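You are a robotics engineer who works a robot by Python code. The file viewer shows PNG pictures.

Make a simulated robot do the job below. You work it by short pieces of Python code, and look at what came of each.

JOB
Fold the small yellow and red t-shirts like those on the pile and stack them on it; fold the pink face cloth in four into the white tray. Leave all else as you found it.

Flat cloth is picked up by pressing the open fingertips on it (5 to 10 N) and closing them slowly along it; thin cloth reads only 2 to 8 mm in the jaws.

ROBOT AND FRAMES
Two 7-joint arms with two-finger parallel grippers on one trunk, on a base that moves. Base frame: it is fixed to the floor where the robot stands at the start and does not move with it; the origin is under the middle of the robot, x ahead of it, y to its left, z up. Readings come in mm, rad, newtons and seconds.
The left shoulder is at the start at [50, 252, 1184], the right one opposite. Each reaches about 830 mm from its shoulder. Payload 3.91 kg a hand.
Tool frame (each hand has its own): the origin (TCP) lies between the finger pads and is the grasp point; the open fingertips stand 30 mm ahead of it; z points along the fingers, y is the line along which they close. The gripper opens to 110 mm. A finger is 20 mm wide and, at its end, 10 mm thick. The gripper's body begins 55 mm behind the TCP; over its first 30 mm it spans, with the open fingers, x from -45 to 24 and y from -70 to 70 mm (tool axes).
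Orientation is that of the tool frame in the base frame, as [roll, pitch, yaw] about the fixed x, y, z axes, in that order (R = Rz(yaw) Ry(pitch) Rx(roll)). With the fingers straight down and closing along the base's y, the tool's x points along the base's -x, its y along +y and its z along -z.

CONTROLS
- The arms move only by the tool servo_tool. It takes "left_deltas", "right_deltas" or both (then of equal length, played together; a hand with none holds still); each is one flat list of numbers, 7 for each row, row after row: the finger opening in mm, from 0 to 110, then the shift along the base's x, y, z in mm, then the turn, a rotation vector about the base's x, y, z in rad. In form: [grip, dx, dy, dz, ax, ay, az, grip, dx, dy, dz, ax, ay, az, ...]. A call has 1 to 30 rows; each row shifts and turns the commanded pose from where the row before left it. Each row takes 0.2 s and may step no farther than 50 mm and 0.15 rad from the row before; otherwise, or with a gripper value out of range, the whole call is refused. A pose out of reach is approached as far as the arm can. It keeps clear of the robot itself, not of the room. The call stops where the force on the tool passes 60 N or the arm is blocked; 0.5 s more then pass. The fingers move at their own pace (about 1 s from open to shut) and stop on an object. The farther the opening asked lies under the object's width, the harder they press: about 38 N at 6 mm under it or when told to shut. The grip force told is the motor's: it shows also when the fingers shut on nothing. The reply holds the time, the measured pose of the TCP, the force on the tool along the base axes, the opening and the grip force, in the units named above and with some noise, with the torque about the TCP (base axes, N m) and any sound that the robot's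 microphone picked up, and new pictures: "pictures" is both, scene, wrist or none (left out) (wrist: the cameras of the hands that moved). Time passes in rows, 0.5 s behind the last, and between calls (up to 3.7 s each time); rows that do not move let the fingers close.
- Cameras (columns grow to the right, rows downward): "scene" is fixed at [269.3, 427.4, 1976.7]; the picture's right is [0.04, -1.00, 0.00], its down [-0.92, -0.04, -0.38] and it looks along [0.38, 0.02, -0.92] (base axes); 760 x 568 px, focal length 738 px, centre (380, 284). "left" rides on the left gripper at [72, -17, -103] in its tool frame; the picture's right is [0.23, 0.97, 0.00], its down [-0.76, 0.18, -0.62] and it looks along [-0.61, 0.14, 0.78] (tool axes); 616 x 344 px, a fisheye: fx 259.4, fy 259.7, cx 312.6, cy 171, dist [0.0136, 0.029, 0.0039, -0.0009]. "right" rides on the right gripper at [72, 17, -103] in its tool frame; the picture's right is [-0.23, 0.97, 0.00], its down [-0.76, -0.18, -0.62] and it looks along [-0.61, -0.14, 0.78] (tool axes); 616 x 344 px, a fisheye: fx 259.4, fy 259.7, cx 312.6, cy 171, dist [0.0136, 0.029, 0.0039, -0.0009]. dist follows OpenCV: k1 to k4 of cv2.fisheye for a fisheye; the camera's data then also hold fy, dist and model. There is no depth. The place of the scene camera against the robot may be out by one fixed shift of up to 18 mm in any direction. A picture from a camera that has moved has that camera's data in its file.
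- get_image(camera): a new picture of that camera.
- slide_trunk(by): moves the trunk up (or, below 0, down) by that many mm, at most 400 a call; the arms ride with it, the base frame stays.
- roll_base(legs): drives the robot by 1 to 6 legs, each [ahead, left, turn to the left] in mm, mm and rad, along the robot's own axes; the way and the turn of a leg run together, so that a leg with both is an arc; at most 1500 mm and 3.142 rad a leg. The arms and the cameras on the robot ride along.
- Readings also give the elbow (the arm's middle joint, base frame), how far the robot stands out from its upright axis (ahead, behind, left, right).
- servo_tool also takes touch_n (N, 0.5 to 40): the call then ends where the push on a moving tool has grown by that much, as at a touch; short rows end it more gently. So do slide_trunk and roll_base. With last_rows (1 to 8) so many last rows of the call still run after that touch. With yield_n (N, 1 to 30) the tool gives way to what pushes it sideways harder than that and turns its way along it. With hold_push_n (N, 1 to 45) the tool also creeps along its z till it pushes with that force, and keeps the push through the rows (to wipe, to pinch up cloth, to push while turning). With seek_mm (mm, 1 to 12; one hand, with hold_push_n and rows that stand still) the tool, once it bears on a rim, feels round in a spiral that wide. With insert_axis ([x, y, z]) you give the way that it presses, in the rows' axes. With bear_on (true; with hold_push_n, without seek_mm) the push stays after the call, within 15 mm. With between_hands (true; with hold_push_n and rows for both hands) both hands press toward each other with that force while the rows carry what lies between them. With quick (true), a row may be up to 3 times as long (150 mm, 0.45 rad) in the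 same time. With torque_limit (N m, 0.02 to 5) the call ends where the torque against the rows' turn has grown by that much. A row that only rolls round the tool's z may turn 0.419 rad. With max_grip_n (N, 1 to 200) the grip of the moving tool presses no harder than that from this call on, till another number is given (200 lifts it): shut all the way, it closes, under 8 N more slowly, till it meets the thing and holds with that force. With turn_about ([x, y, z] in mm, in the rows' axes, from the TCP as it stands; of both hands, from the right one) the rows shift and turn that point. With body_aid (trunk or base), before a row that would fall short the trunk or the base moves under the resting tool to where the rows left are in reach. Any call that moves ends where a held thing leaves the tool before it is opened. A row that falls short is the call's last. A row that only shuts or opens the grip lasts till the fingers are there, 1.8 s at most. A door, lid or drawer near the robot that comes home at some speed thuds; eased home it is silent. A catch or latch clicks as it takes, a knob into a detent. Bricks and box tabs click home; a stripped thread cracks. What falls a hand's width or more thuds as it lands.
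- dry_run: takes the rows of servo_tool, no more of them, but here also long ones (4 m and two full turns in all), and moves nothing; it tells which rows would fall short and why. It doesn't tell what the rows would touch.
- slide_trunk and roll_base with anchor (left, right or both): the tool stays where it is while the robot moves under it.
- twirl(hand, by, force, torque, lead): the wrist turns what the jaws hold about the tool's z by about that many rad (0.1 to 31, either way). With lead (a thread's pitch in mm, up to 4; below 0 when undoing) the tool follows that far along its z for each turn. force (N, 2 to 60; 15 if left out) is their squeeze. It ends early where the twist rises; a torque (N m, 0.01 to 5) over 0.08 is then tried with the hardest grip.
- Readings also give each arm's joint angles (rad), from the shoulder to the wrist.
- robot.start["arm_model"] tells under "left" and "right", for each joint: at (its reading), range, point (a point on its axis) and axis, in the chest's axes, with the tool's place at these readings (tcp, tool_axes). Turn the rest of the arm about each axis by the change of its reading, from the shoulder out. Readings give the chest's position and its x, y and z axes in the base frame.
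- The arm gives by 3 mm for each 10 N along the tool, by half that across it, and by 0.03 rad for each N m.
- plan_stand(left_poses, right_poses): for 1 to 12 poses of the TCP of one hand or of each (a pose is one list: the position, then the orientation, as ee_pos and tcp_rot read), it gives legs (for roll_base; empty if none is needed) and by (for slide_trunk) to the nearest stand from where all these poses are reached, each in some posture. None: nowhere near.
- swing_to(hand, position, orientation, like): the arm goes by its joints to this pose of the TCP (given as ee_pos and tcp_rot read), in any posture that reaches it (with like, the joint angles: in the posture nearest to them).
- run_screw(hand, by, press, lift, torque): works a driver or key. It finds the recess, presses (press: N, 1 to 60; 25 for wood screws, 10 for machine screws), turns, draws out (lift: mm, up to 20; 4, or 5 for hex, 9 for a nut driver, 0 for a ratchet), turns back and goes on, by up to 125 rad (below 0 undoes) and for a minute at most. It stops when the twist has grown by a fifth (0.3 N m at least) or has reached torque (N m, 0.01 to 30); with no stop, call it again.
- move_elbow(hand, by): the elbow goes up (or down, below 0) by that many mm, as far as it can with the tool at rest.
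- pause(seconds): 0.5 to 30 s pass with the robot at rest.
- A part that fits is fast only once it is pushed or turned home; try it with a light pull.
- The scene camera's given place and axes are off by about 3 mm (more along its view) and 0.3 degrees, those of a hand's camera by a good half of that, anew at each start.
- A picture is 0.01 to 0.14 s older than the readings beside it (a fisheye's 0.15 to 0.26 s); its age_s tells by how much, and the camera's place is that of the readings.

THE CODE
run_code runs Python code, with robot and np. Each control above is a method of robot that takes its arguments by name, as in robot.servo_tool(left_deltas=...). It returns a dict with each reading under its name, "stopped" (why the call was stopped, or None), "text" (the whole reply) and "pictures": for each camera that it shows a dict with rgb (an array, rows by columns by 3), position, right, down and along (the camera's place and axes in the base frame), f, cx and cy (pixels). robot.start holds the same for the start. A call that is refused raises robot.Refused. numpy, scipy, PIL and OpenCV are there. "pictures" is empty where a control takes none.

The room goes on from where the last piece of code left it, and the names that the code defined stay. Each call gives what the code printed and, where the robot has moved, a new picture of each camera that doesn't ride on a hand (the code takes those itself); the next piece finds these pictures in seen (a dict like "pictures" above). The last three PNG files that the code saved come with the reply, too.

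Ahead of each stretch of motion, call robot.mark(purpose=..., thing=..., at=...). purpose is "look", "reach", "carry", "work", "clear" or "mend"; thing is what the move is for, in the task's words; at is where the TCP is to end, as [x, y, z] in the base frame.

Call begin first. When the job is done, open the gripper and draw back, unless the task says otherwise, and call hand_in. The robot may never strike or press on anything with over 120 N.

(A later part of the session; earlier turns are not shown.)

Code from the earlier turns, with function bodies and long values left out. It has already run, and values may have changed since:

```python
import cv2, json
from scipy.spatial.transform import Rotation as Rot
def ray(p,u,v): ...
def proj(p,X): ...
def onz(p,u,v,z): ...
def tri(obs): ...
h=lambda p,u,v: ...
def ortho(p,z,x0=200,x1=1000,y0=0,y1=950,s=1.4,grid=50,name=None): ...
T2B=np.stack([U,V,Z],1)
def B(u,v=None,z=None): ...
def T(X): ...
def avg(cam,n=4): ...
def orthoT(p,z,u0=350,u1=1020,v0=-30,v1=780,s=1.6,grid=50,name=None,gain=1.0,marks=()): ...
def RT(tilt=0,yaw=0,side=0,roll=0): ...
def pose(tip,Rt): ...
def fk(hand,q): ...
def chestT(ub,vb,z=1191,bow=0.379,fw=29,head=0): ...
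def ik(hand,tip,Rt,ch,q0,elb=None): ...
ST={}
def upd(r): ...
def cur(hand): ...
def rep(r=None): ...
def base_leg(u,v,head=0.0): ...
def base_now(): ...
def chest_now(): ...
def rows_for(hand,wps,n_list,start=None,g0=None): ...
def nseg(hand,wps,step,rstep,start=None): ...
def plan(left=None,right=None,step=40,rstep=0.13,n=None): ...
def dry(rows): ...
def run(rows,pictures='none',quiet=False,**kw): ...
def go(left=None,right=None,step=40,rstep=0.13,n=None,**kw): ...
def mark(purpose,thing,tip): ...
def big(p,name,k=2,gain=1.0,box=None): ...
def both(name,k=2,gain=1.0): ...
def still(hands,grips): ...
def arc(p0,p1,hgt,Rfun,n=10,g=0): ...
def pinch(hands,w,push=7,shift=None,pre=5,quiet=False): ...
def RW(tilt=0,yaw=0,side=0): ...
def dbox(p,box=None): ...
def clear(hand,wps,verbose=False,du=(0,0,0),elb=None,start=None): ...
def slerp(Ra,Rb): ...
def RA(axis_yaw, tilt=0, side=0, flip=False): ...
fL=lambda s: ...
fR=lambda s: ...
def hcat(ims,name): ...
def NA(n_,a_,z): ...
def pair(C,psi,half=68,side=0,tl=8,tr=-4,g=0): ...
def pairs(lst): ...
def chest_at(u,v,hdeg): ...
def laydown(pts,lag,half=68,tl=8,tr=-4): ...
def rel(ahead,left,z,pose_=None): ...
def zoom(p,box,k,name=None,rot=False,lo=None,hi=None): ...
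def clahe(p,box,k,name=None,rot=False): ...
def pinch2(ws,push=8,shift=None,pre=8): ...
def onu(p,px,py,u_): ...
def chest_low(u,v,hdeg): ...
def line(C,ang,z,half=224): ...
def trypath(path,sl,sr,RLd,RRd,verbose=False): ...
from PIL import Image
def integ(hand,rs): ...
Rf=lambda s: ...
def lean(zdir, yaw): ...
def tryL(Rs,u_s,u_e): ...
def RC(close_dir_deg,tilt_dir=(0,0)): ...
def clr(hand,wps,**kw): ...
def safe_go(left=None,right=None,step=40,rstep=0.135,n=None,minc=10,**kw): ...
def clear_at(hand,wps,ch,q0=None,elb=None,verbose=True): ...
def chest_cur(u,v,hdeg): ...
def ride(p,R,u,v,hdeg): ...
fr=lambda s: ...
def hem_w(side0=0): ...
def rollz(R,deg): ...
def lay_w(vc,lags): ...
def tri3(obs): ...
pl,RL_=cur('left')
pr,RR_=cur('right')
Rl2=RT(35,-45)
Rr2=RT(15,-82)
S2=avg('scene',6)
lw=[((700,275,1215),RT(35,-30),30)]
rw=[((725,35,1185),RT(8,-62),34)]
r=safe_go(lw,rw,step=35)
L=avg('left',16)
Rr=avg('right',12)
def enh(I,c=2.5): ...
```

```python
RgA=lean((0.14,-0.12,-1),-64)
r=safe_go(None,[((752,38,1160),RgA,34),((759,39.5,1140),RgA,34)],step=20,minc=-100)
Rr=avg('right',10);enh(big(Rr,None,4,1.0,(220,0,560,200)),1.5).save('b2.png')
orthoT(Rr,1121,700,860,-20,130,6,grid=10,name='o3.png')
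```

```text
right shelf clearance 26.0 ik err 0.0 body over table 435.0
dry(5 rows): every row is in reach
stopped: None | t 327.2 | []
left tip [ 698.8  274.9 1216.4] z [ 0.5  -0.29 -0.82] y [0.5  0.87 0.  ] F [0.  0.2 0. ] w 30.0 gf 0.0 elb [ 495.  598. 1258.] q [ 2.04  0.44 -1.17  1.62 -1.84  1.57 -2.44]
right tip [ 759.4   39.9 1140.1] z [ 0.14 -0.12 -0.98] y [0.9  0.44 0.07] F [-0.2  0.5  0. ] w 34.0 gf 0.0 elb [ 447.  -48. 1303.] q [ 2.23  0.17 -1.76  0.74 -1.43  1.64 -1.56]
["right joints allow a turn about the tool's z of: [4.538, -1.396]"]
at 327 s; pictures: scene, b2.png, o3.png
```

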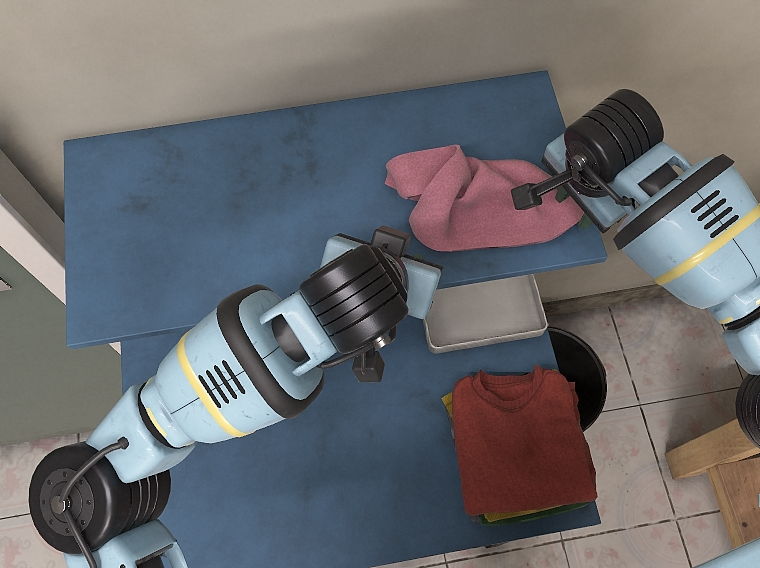

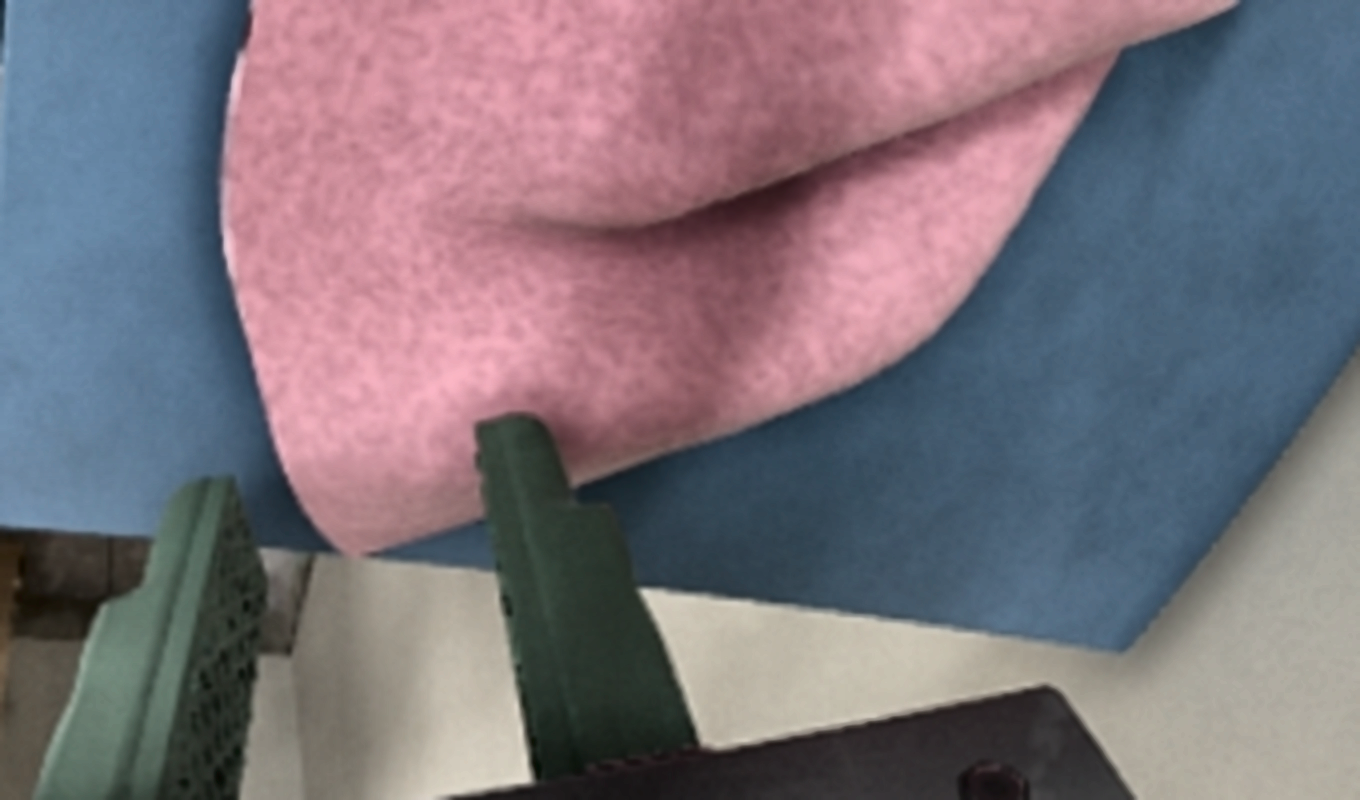

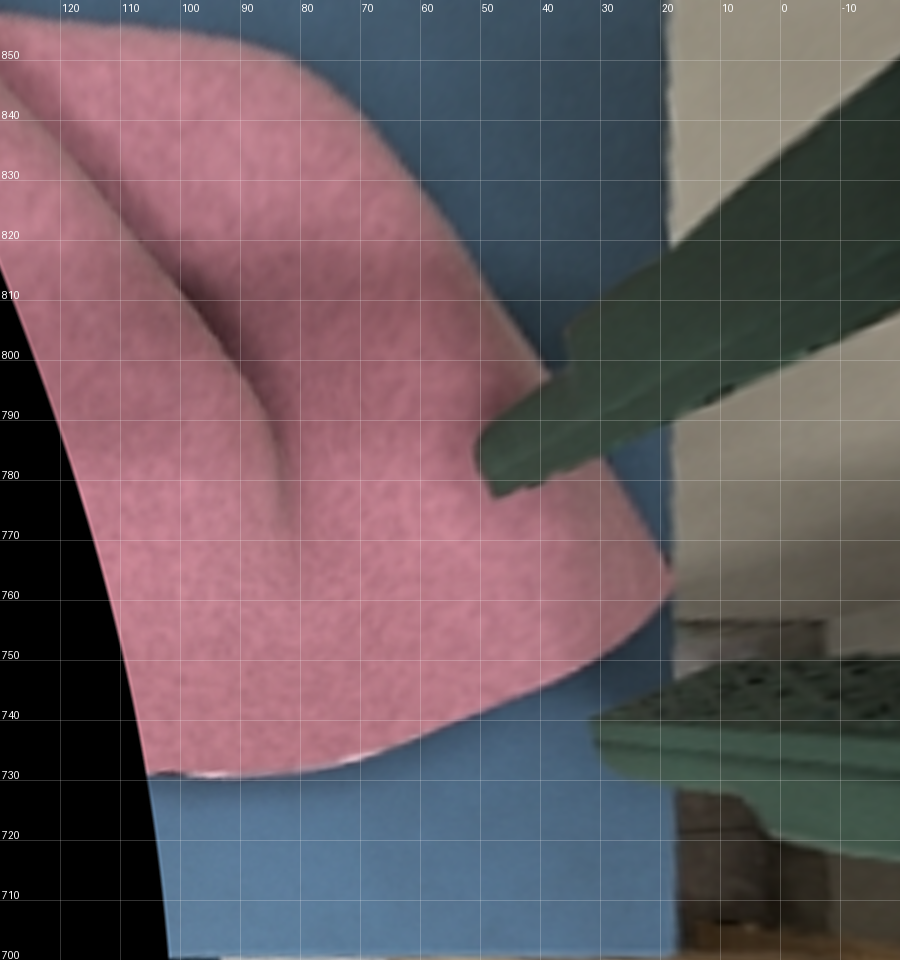

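```python
r=go(None,[((757.5,43,1127),RgA,34)],step=14,quiet=True)
r=pinch2({'right':34},push=8,shift={'right':(0.9,0.44,0)},pre=7)
Rr=avg('right',6);big(Rr,'b2.png',2,1.0)
```

```text
["right joints allow a turn about the tool's z of: [4.538, -1.396]"]
stopped: None | t 331.2 | []
left tip [ 698.2  275.1 1216.7] z [ 0.5  -0.29 -0.82] y [0.5  0.87 0.  ] F [-0.3  0.3 -0.3] w 30.0 gf 0.0 elb [ 495.  598. 1258.] q [ 2.04  0.44 -1.17  1.62 -1.84  1.57 -2.44]
right tip [ 771.6   46.9 1117.8] z [ 0.14 -0.11 -0.98] y [0.89 0.44 0.07] F [-1.6 -1.   8. ] w 4.1 gf 37.6 elb [ 455.  -29. 1288.] q [ 2.18  0.11 -1.76  0.64 -1.44  1.61 -1.6 ]
["right joints allow a turn about the tool's z of: [4.538, -1.396]"]
at 331 s; pictures: scene, b2.png
```

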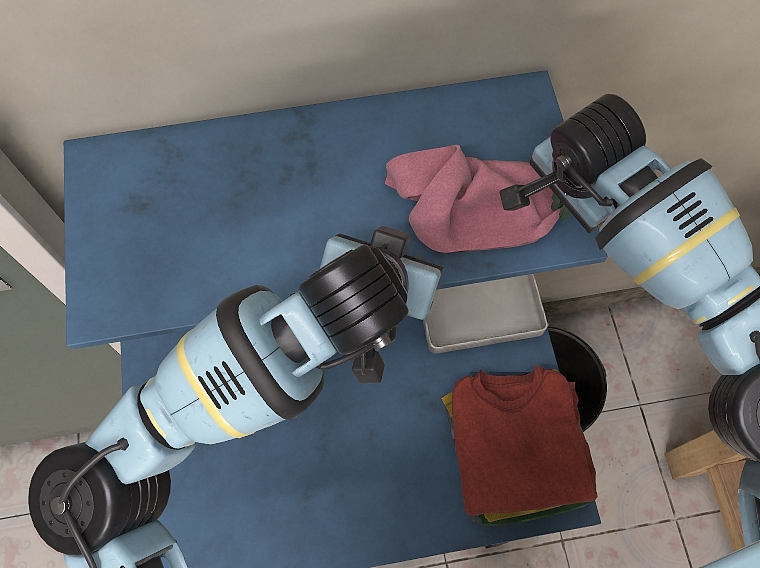

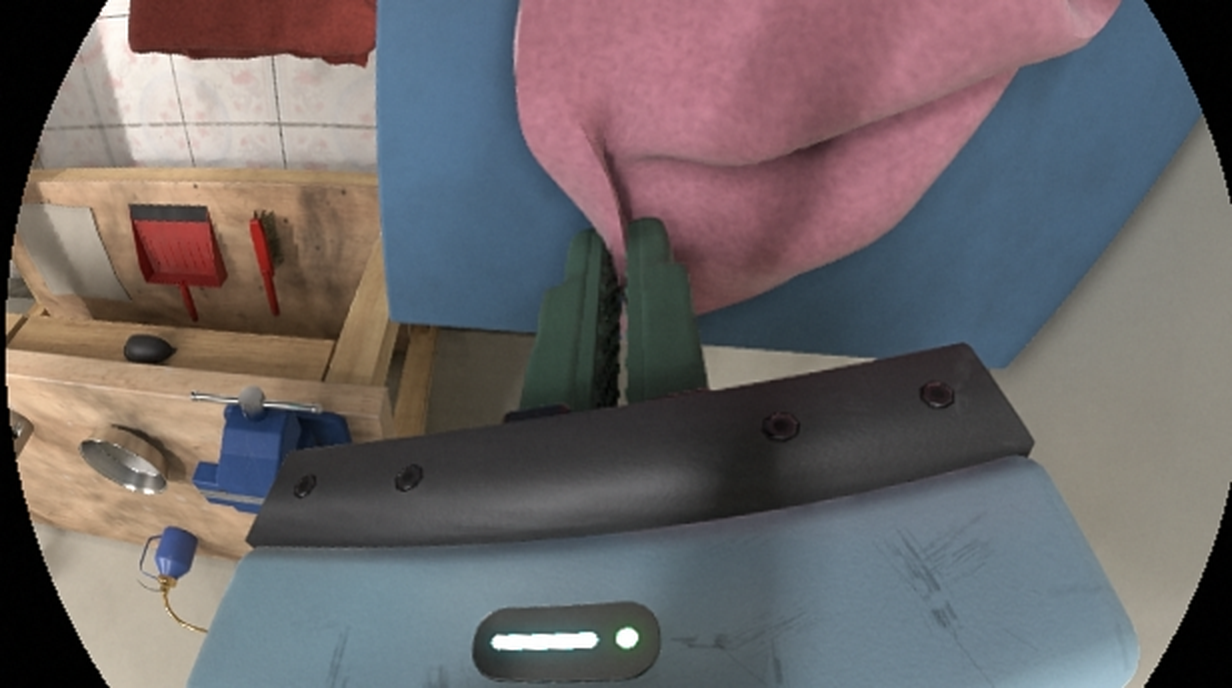

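```python
pr,RR_=cur('right')
mark('carry','pink face cloth',(700,110,1330))
rw=[((770,52,1150),lean((0.25,-0.08,-1),-62),0),((755,80,1230),lean((0.55,0.1,-1),-55),0),((715,105,1330),lean((0.95,0.35,-1),-45),0)]
lw=[((690,290,1218),None,30),((675,310,1222),RT(48,-38),30),((650,335,1228),RT(60,-48),30)]
r=safe_go(lw,rw,step=32)
L=avg('left',6);Rr=avg('right',6);both('b.png',2,1.0)
S=avg('scene',6);big(S,'s.png',4,1.0,(330,90,680,400))
```

```text
left shelf clearance 104.0 ik err 0.0 body over table 435.0
right shelf clearance 36.0 ik err 0.0 body over table 436.0
dry(9 rows): every row is in reach
stopped: None | t 334.1 | []
left tip [ 649.6  335.8 1228.5] z [ 0.58 -0.64 -0.5 ] y [0.74 0.67 0.  ] F [-0.3  0.5  0. ] w 30.0 gf 0.0 elb [ 425.  731. 1194.] q [ 1.78  0.89 -0.97  2.1  -1.84  1.1  -2.66]
right tip [ 716.1  105.4 1325.8] z [ 0.67  0.25 -0.7 ] y [0.45 0.61 0.65] F [-0.4  0.6 -1.3] w 4.1 gf 38.0 elb [ 376. -159. 1363.] q [ 2.45  0.53 -1.54  1.45 -1.53  1.24 -1.44]
["left joints allow a turn about the tool's z of: [0.349, -6.109]", "right joints allow a turn about the tool's z of: [4.363, -1.571]"]
at 335 s; pictures: scene, b.png, s.png
```

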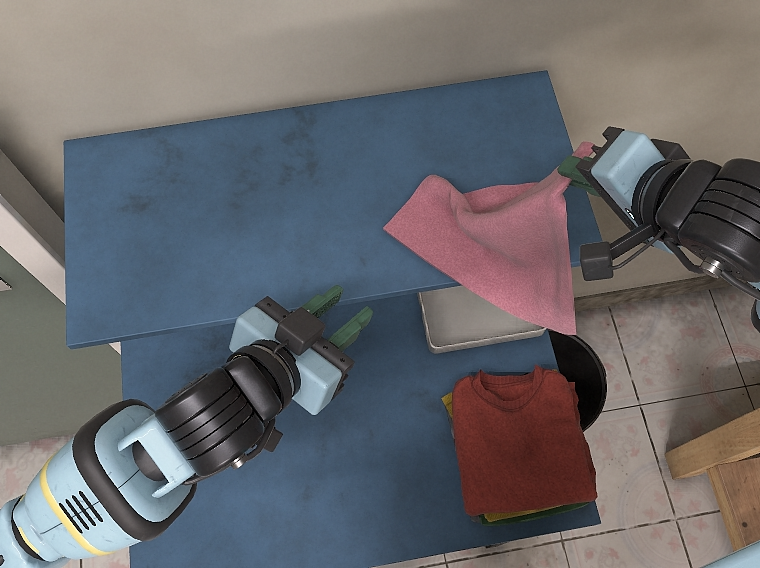

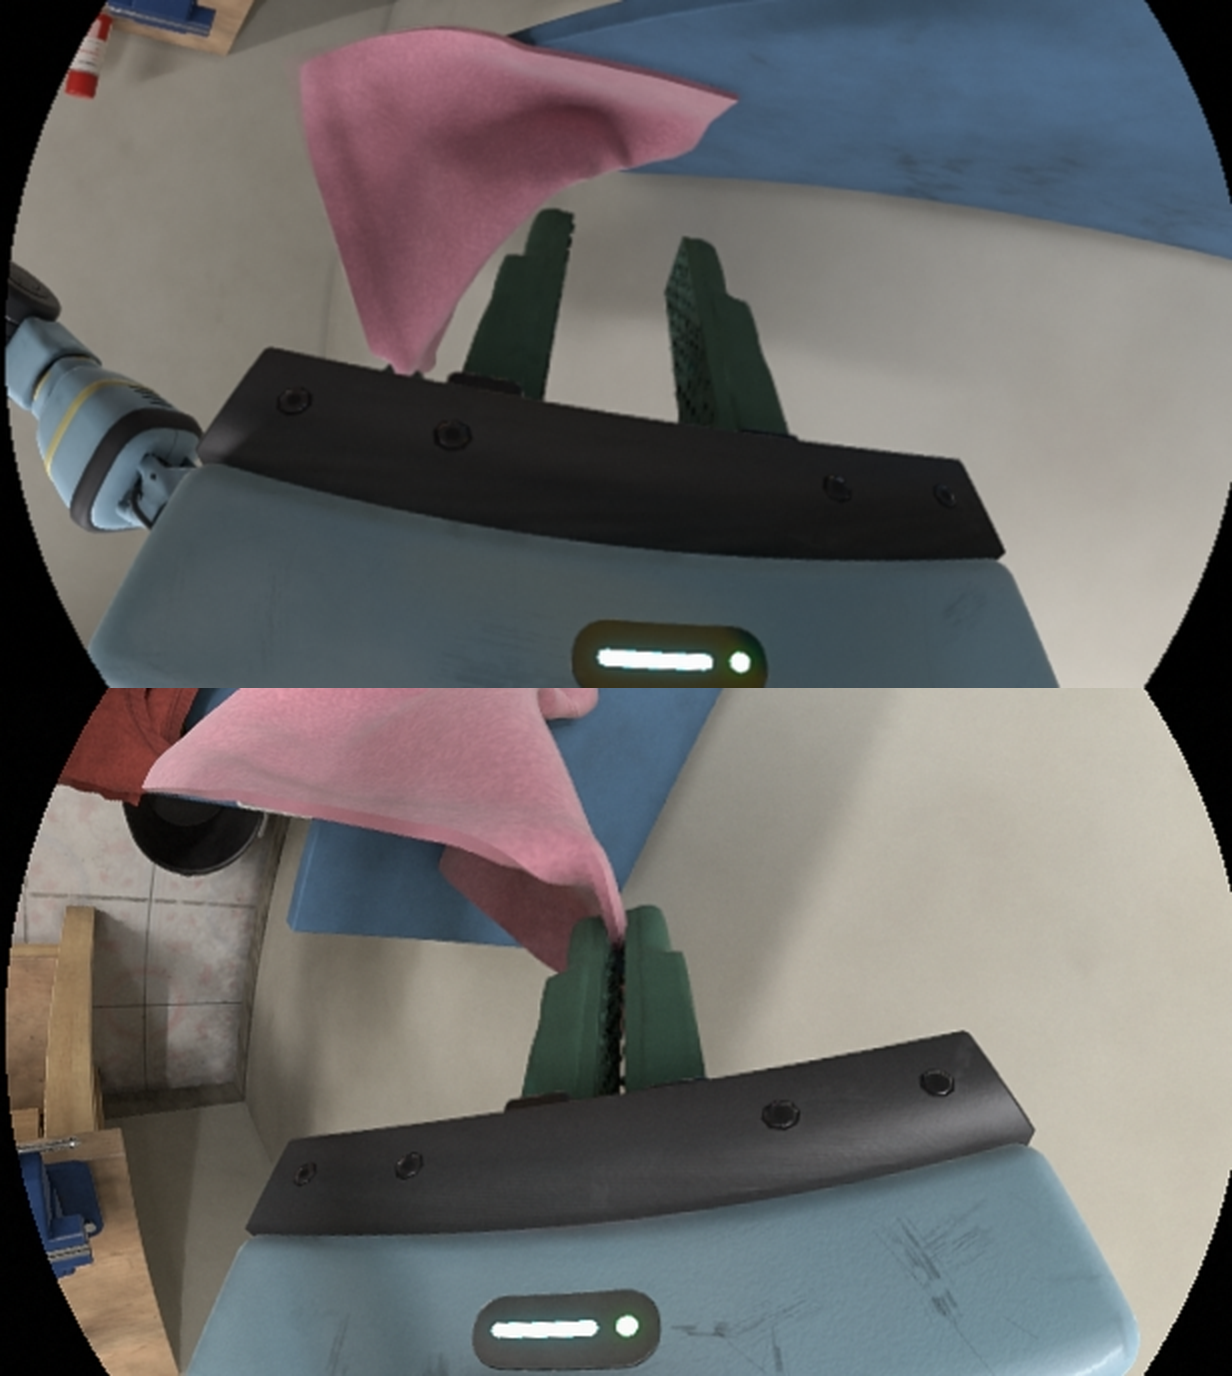

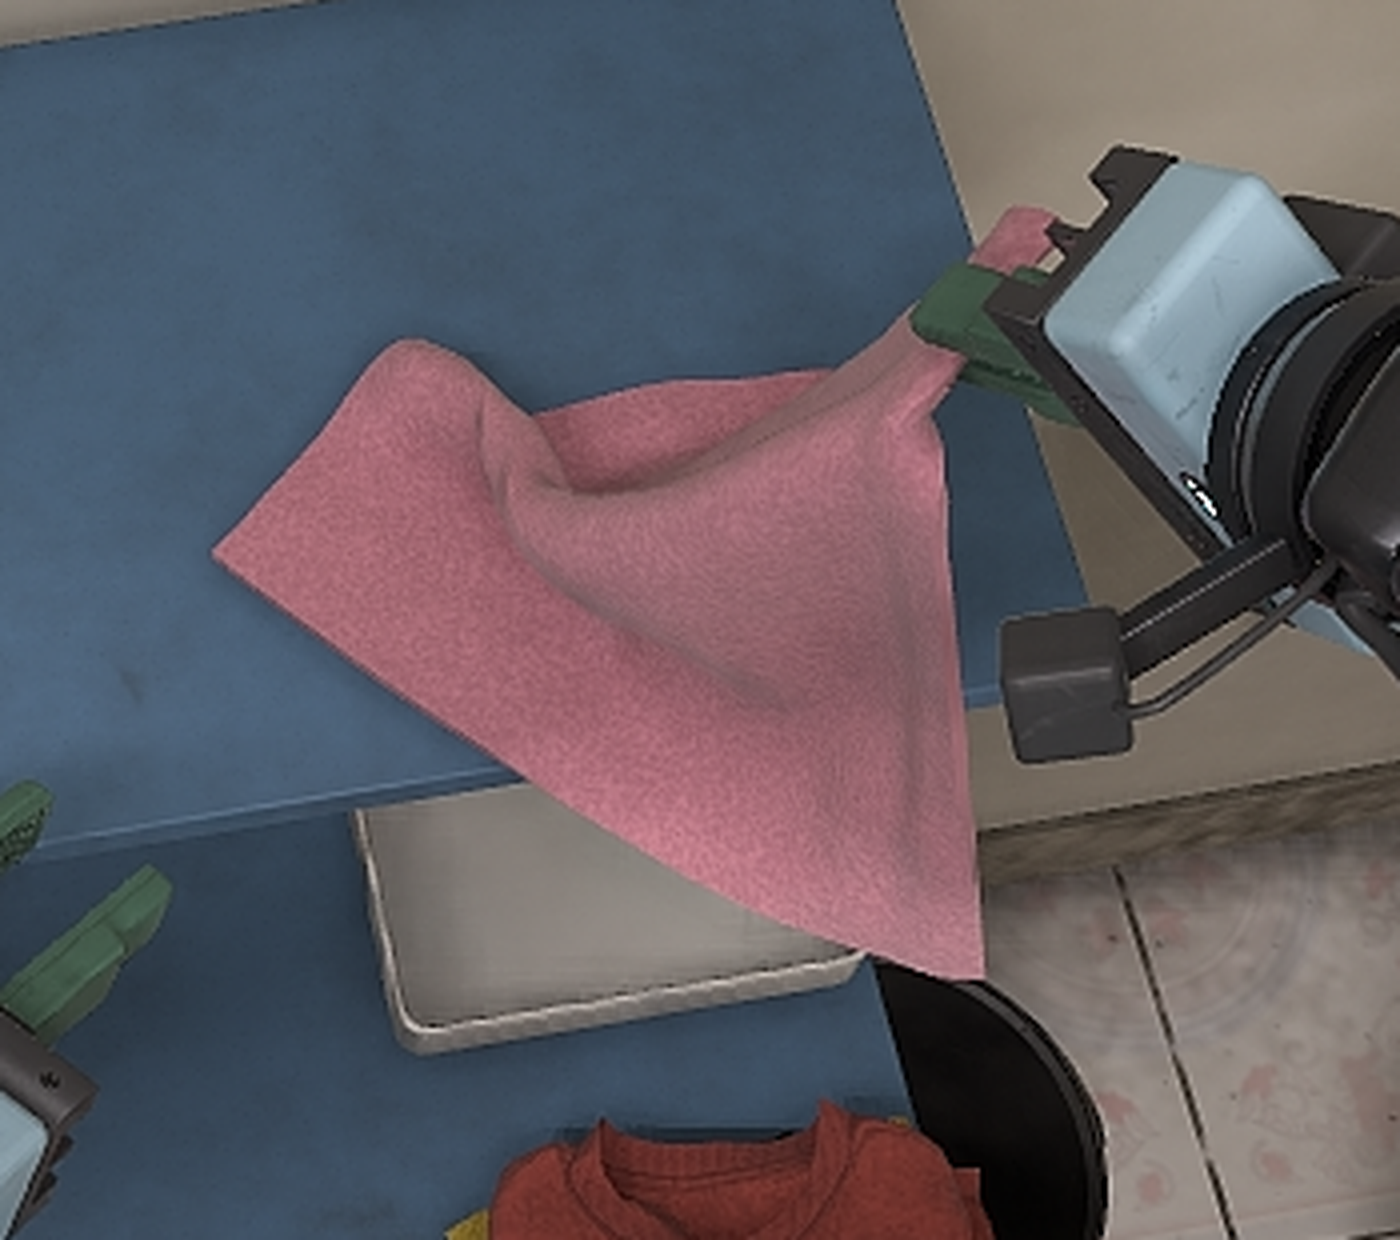

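```python
Cpx=(330+213/4,90+552/4); Dpx=(330+985/4,90+979/4)
print('C',tri3([(S,*Cpx),(L,738/2,99/2)]),T(onz(S,*Cpx,1119)).round(),T(onz(L,738/2,99/2,1119)).round())
print('D',tri3([(S,*Dpx),(L,300/2,66/2)]),tri3([(S,*Dpx),(Rr,143/2,(790-688)/2)]),tri3([(L,300/2,66/2),(Rr,143/2,(790-688)/2)]))
hcat([orthoT(S,1119,640,920,20,340,2.6,grid=20),orthoT(L,1119,640,920,20,340,2.6,grid=20)],'o.png')
```

```text
C (array([ 782.1,  280.1, 1120.4]), [1.0, 1.0]) [ 784.  281. 1119.] [ 784.  278. 1119.]
D (array([ 595.2,   79. , 1136.7]), [1.1, 1.1]) (array([ 599.6,   76.3, 1120.8]), [2.8, 2.8]) (array([ 598.1,   82. , 1137.6]), [2.3, 2.3])
at 335 s; pictures: o.png
```

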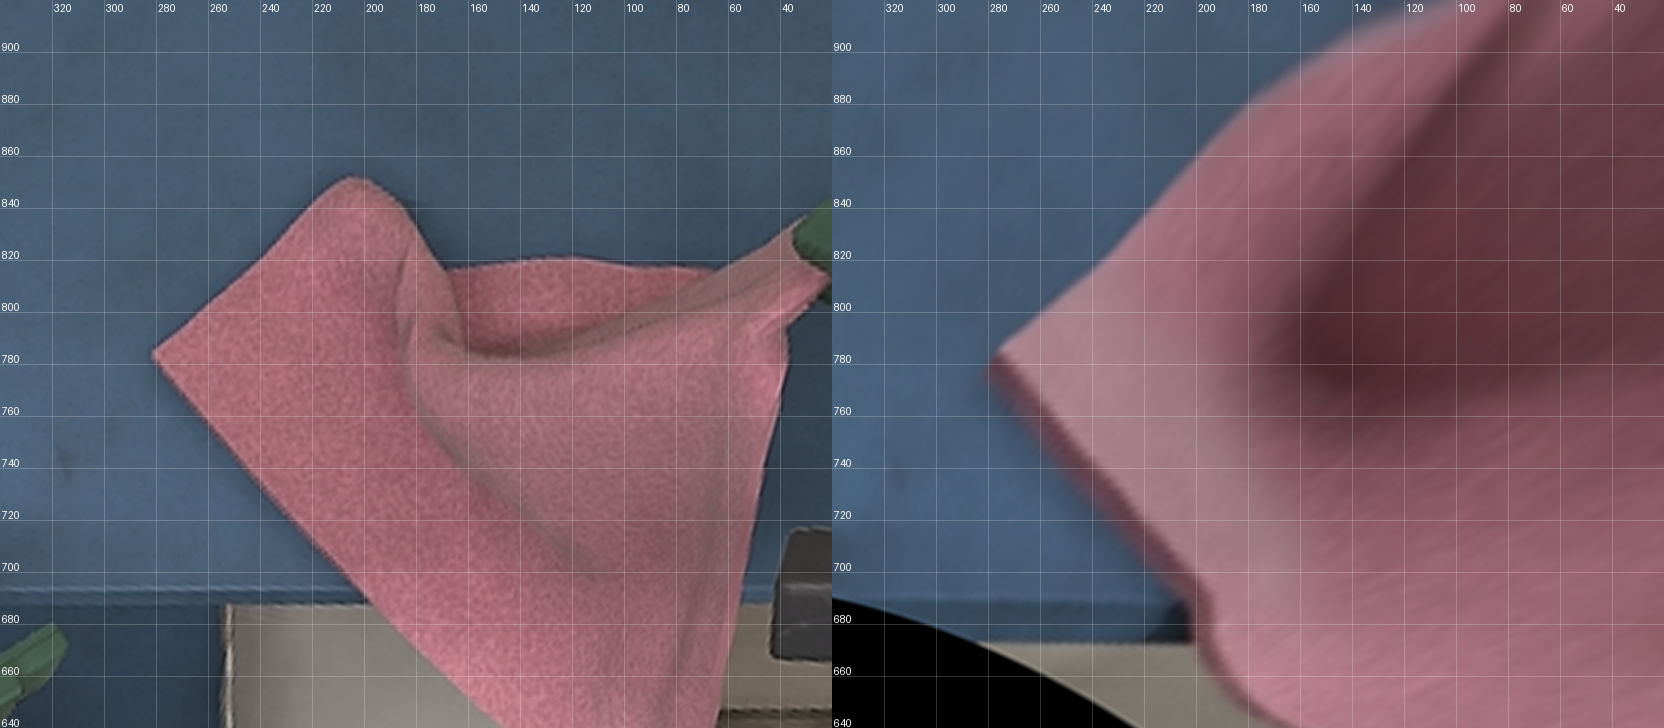

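```python
mark('carry','pink face cloth',(565,360,1240))
rw=[((650,120,1325),lean((0.85,0.4,-1),-62),0),((575,135,1305),lean((0.65,0.45,-1),-85),0)]
lw=[((625,370,1225),RT(64,-55),45),((590,410,1215),RT(68,-62),60)]
r=safe_go(lw,rw,step=25)
S=avg('scene',2);big(S,'s0.png',2,1.0,(230,90,760,560))
r=upd(robot.roll_base(legs=[base_leg(105,455,np.radians(-2))])); rep(r); print(base_now())
r=upd(robot.pause(seconds=0.5)) if False else r
L=avg('left',4);Rr=avg('right',4);both('b.png',2,1.0)
S=avg('scene',4);big(S,'s.png',3,1.0,(180,200,580,560))
```

```text
left shelf clearance 134.0 ik err 22.9 body over table 399.0
right shelf clearance 212.0 ik err 0.0 body over table 540.0
dry(8 rows): left hand would fall short: row 7, 8 (row 7: joint 7 at its end (1 is at the shoulder); short by 5.0 mm and 0.052 rad; another posture of the arm reaches the last pose; with body_aid the robot looks for a place from which the rows are in reach)
NOT RUN
Traceback (most recent call last):
  File "code131", line 4, in <module>
    r=safe_go(lw,rw,step=25)
  File "code91", line 12, in safe_go
    print('NOT RUN'); raise SystemError('not run')
                      ^^^^^^^^^^^^^^^^^^^^^^^^^^^^
SystemError: not run
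at 335 s; pictures: scene
```

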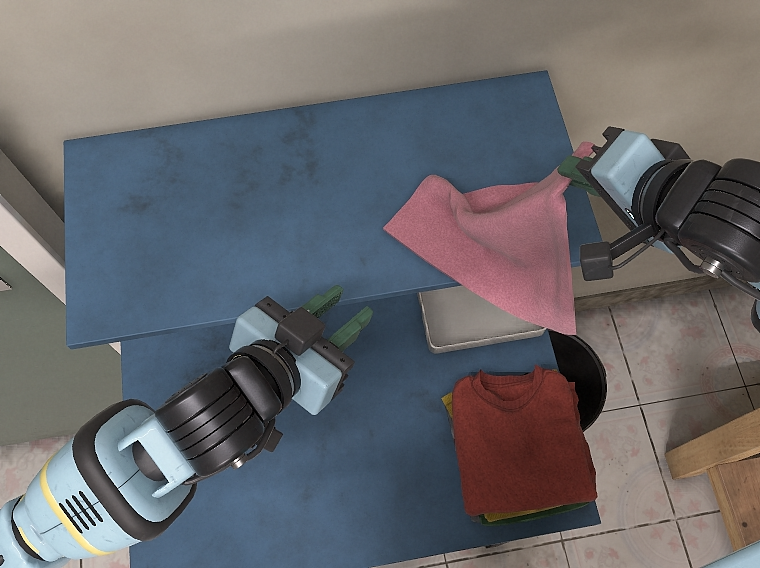

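```python
pl,RL_=cur('left')
Rlt=lean((0.75,-1.6,-1),115); fl=slerp(RL_,Rlt)
print(Rot.from_matrix(Rlt@RL_.T).as_rotvec(),RL_[:,2])
rw=[((650,120,1325),lean((0.85,0.4,-1),-62),0),((575,135,1305),lean((0.65,0.45,-1),-85),0)]
lw=[((615,375,1215),fl(0.5),45),((570,410,1170),Rlt,60)]
r=safe_go(lw,rw,step=25,rstep=0.148)
S=avg('scene',2);big(S,'s0.png',2,1.0,(230,90,760,560))
r=upd(robot.roll_base(legs=[base_leg(105,455,np.radians(-2))])); rep(r); print(base_now())
L=avg('left',4);Rr=avg('right',4);both('b.png',2,1.0)
S=avg('scene',4);big(S,'s.png',3,1.0,(180,200,580,560))
```

```text
[-1.44  2.17  1.48] [ 0.58 -0.64 -0.5 ]
left shelf clearance 120.0 ik err 0.0 body over table 388.0
right shelf clearance 212.0 ik err 0.0 body over table 540.0
dry(22 rows): every row is in reach
stopped: None | t 339.9 | []
left tip [ 570.4  408.8 1169.2] z [ 0.37 -0.79 -0.5 ] y [-0.9  -0.43  0.  ] F [ 0.5  0.6 -0.1] w 59.9 gf 0.0 elb [ 312.  812. 1174.] q [ 1.44  1.3  -0.79  2.26 -1.32  0.86 -0.14]
right tip [ 574.6  134.2 1304.8] z [ 0.51  0.35 -0.79] y [ 0.84 -0.02  0.54] F [-0.4  0.8 -1.4] w 4.1 gf 37.8 elb [ 336. -203. 1368.] q [ 2.53  0.69 -1.48  1.86 -1.31  1.32 -0.47]
["left joints allow a turn about the tool's z of: [2.793, -3.142]", "right joints allow a turn about the tool's z of: [3.491, -2.443]"]
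stopped: None | t 343.5 | []
left tip [ 556.8  623.3 1169.8] z [ 0.41 -0.77 -0.5 ] y [-0.88 -0.47 -0.  ] F [ 0.2  0.7 -0.2] w 59.9 gf 0.0 elb [ 278. 1014. 1174.] q [ 1.44  1.3  -0.79  2.26 -1.32  0.86 -0.14]
right tip [ 575.1  348.8 1304.8] z [ 0.49  0.38 -0.78] y [0.84 0.02 0.54] F [-0.5  0.6 -1.6] w 4.1 gf 38.1 elb [ 354.    1. 1367.] q [ 2.53  0.69 -1.48  1.85 -1.31  1.32 -0.47]
(array([107.4, 454.6]), np.float64(-0.035))
at 348 s; pictures: scene, s0.png, b.png, s.png
```

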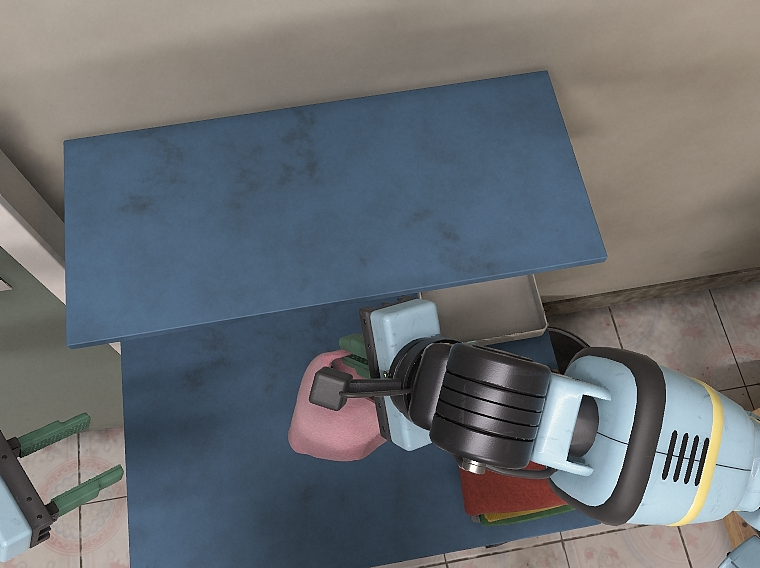

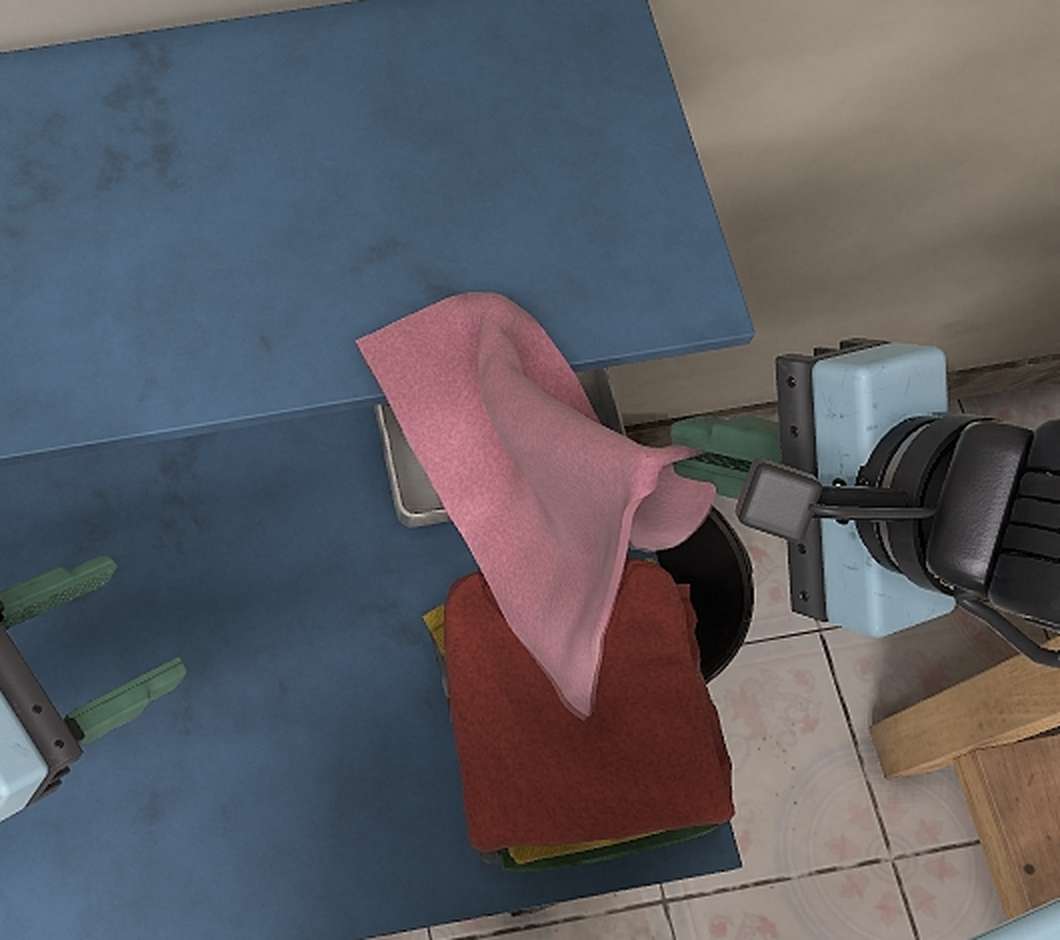

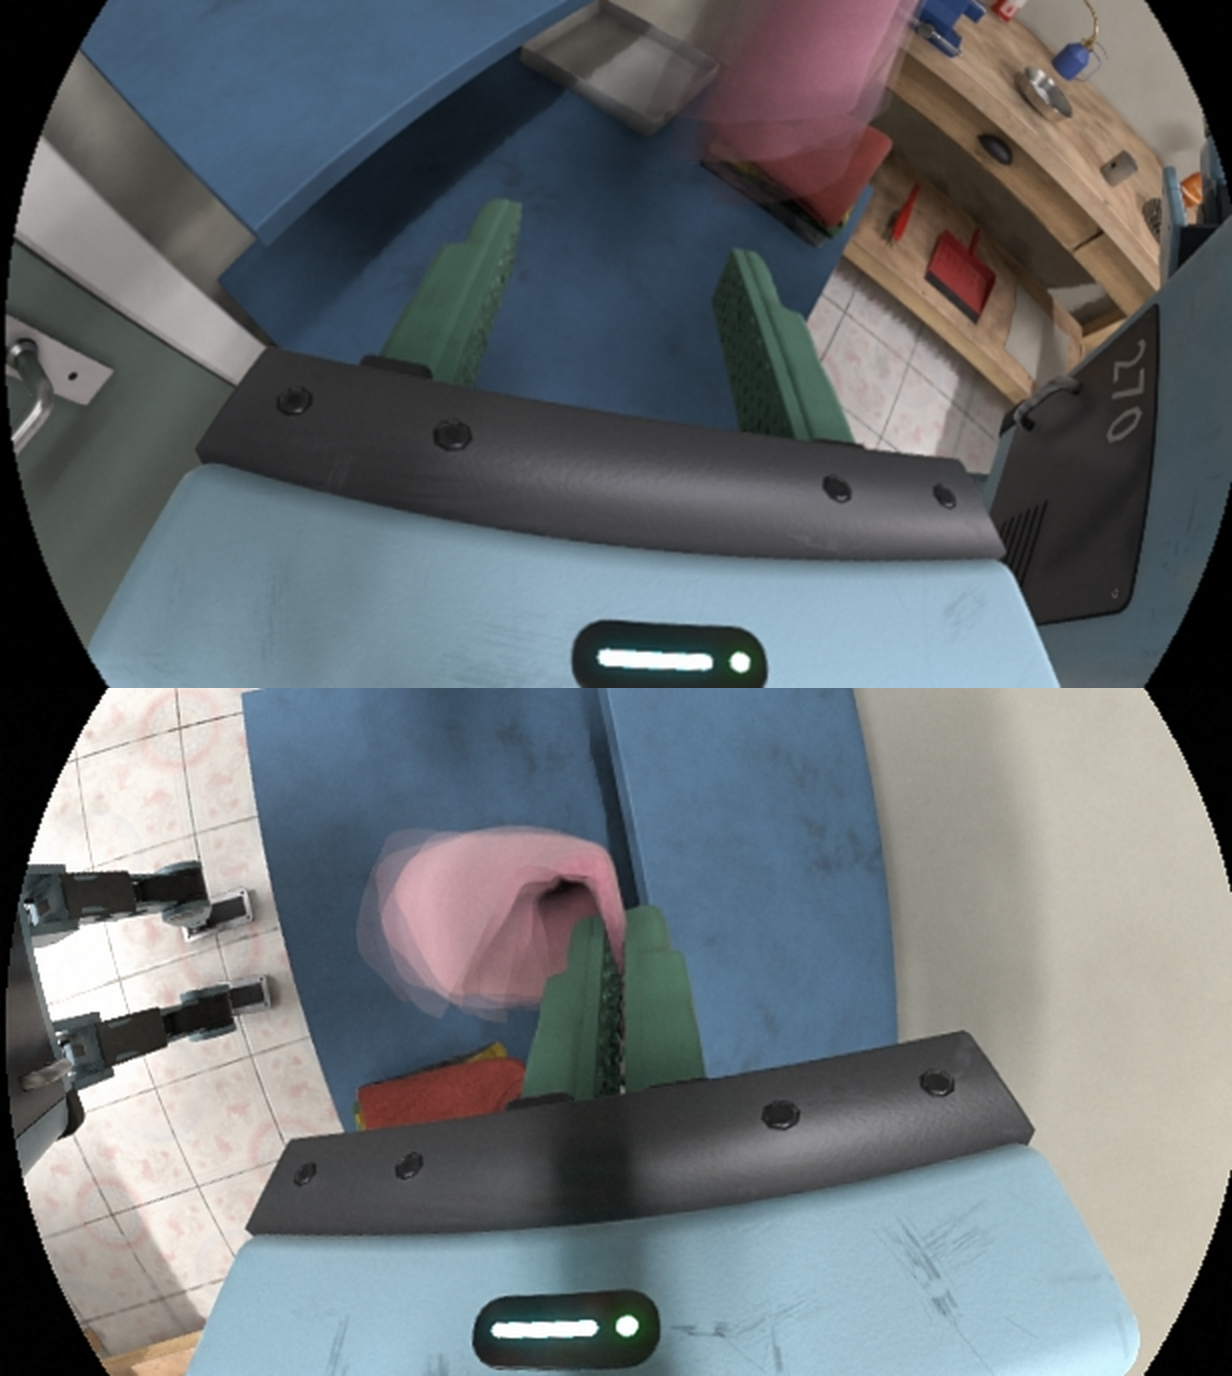

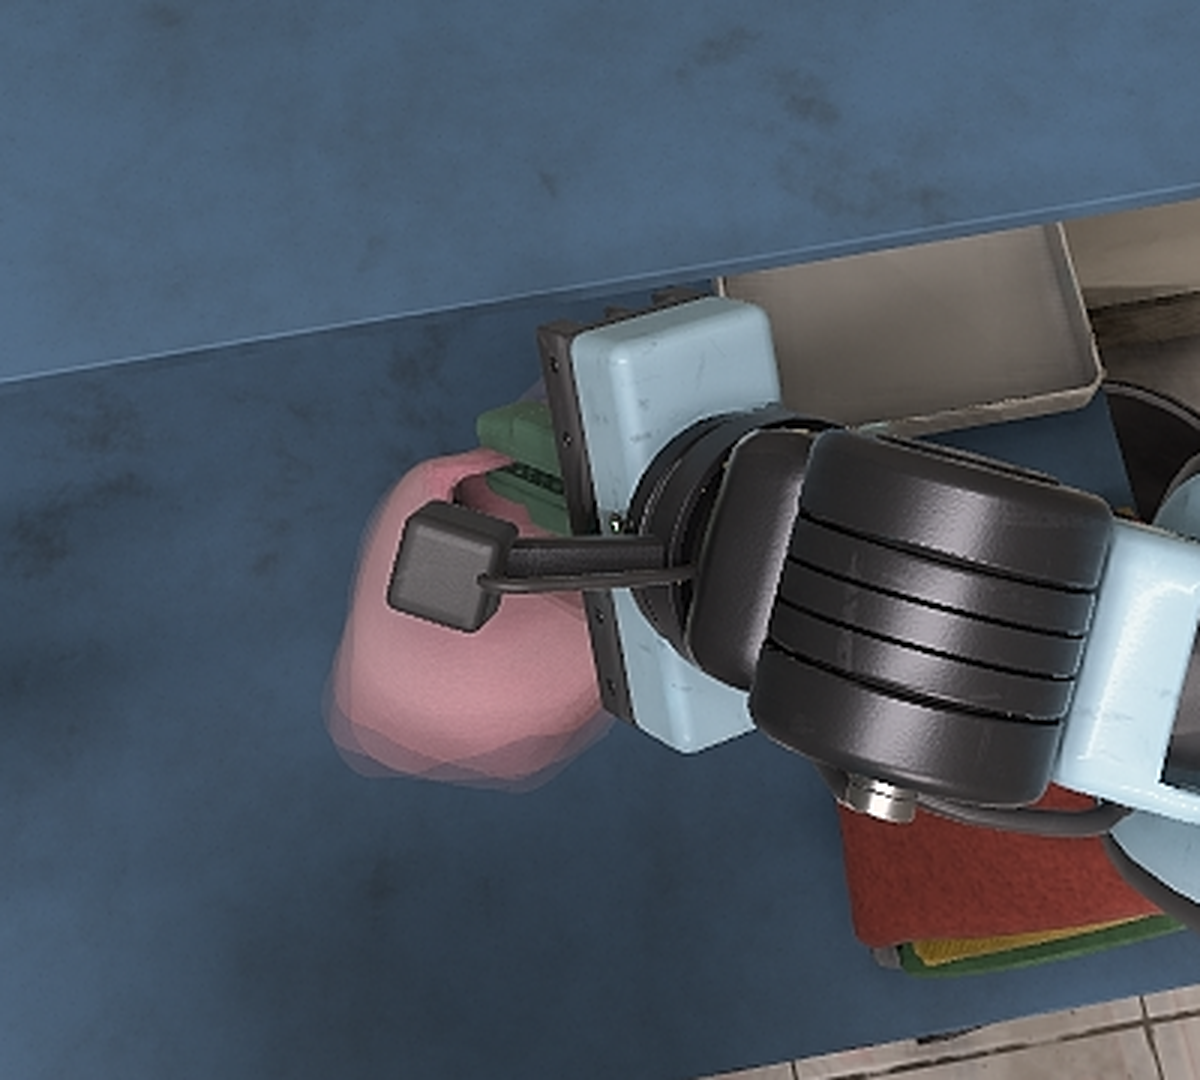

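```python
L=avg('left',1);Rr=avg('right',1);S=avg('scene',1)
hcat([enh(big(Rr,None,5,1.0,(160,40,360,200)),1.5),enh(big(S,None,5,1.0,(270,320,410,480)),1.5)],'b.png')
big(L,'s.png',4,1.2,(280,0,520,150))
```

```text
at 352 s; pictures: b.png, s.png
```

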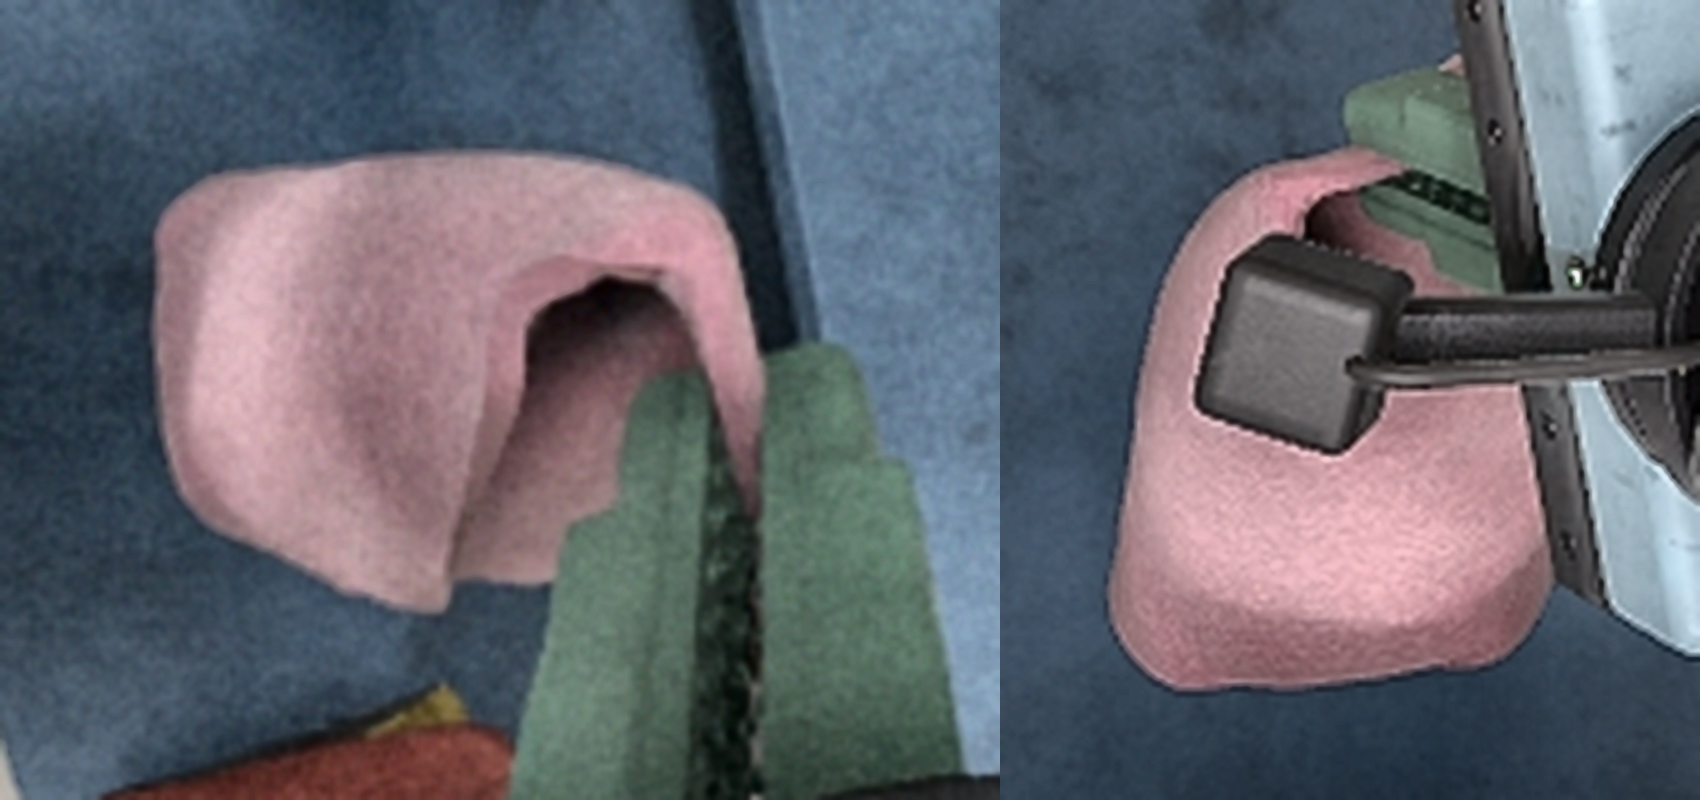

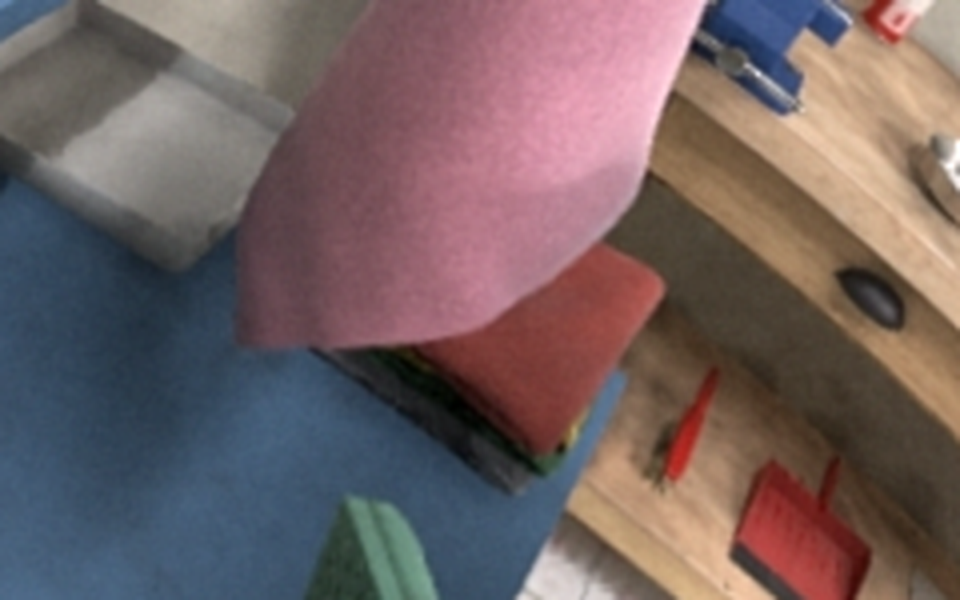

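```python
L=avg('left',1);Rr=avg('right',1);S=avg('scene',1)
A_=cur('right')[0]
def on_sphere(p,px,c,rad):
    o,d_=ray(p,*px); o=T(o); d_=T2B.T@d_; d_/=np.linalg.norm(d_)
    b=d_@(o-c); q=b*b-((o-c)@(o-c)-rad*rad)
    return [(o+d_*t).round() for t in ((-b-np.sqrt(q),-b+np.sqrt(q)) if q>0 else (-b,))]
print('D',[on_sphere(Rr,(249,162),A_,x) for x in (220,245)])
print('C',[on_sphere(L,(340,85.7),A_,x) for x in (330,350,370)])
print('bulge',[on_sphere(Rr,(192,90),A_,x) for x in (260,290)],[on_sphere(Rr,(250,71),A_,x) for x in (200,260)])
hcat([enh(big(Rr,None,5,1.0,(160,40,360,200)),1.5),enh(big(S,None,5,1.0,(270,320,410,480)),1.5)],'b.png')
big(L,'s.png',4,1.2,(280,0,520,150))
```

```text
D [[array([ 495.,  380., 1507.]), array([ 575.,  301., 1090.])], [array([ 490.,  385., 1532.]), array([ 580.,  297., 1065.])]]
C [[array([ 541.,  675., 1268.]), array([603., 413., 982.])], [array([ 536.,  696., 1292.]), array([608., 391., 959.])], [array([ 531.,  716., 1313.]), array([612., 372., 937.])]]
bulge [[array([ 503.,  352., 1555.]), array([ 524.,  418., 1060.])], [array([ 502.,  348., 1585.]), array([ 525.,  422., 1029.])]] [[array([ 495.,  360., 1488.]), array([ 596.,  419., 1119.])], [array([ 479.,  350., 1546.]), array([ 612.,  428., 1060.])]]
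at 354 s; pictures: b.png, s.png
```

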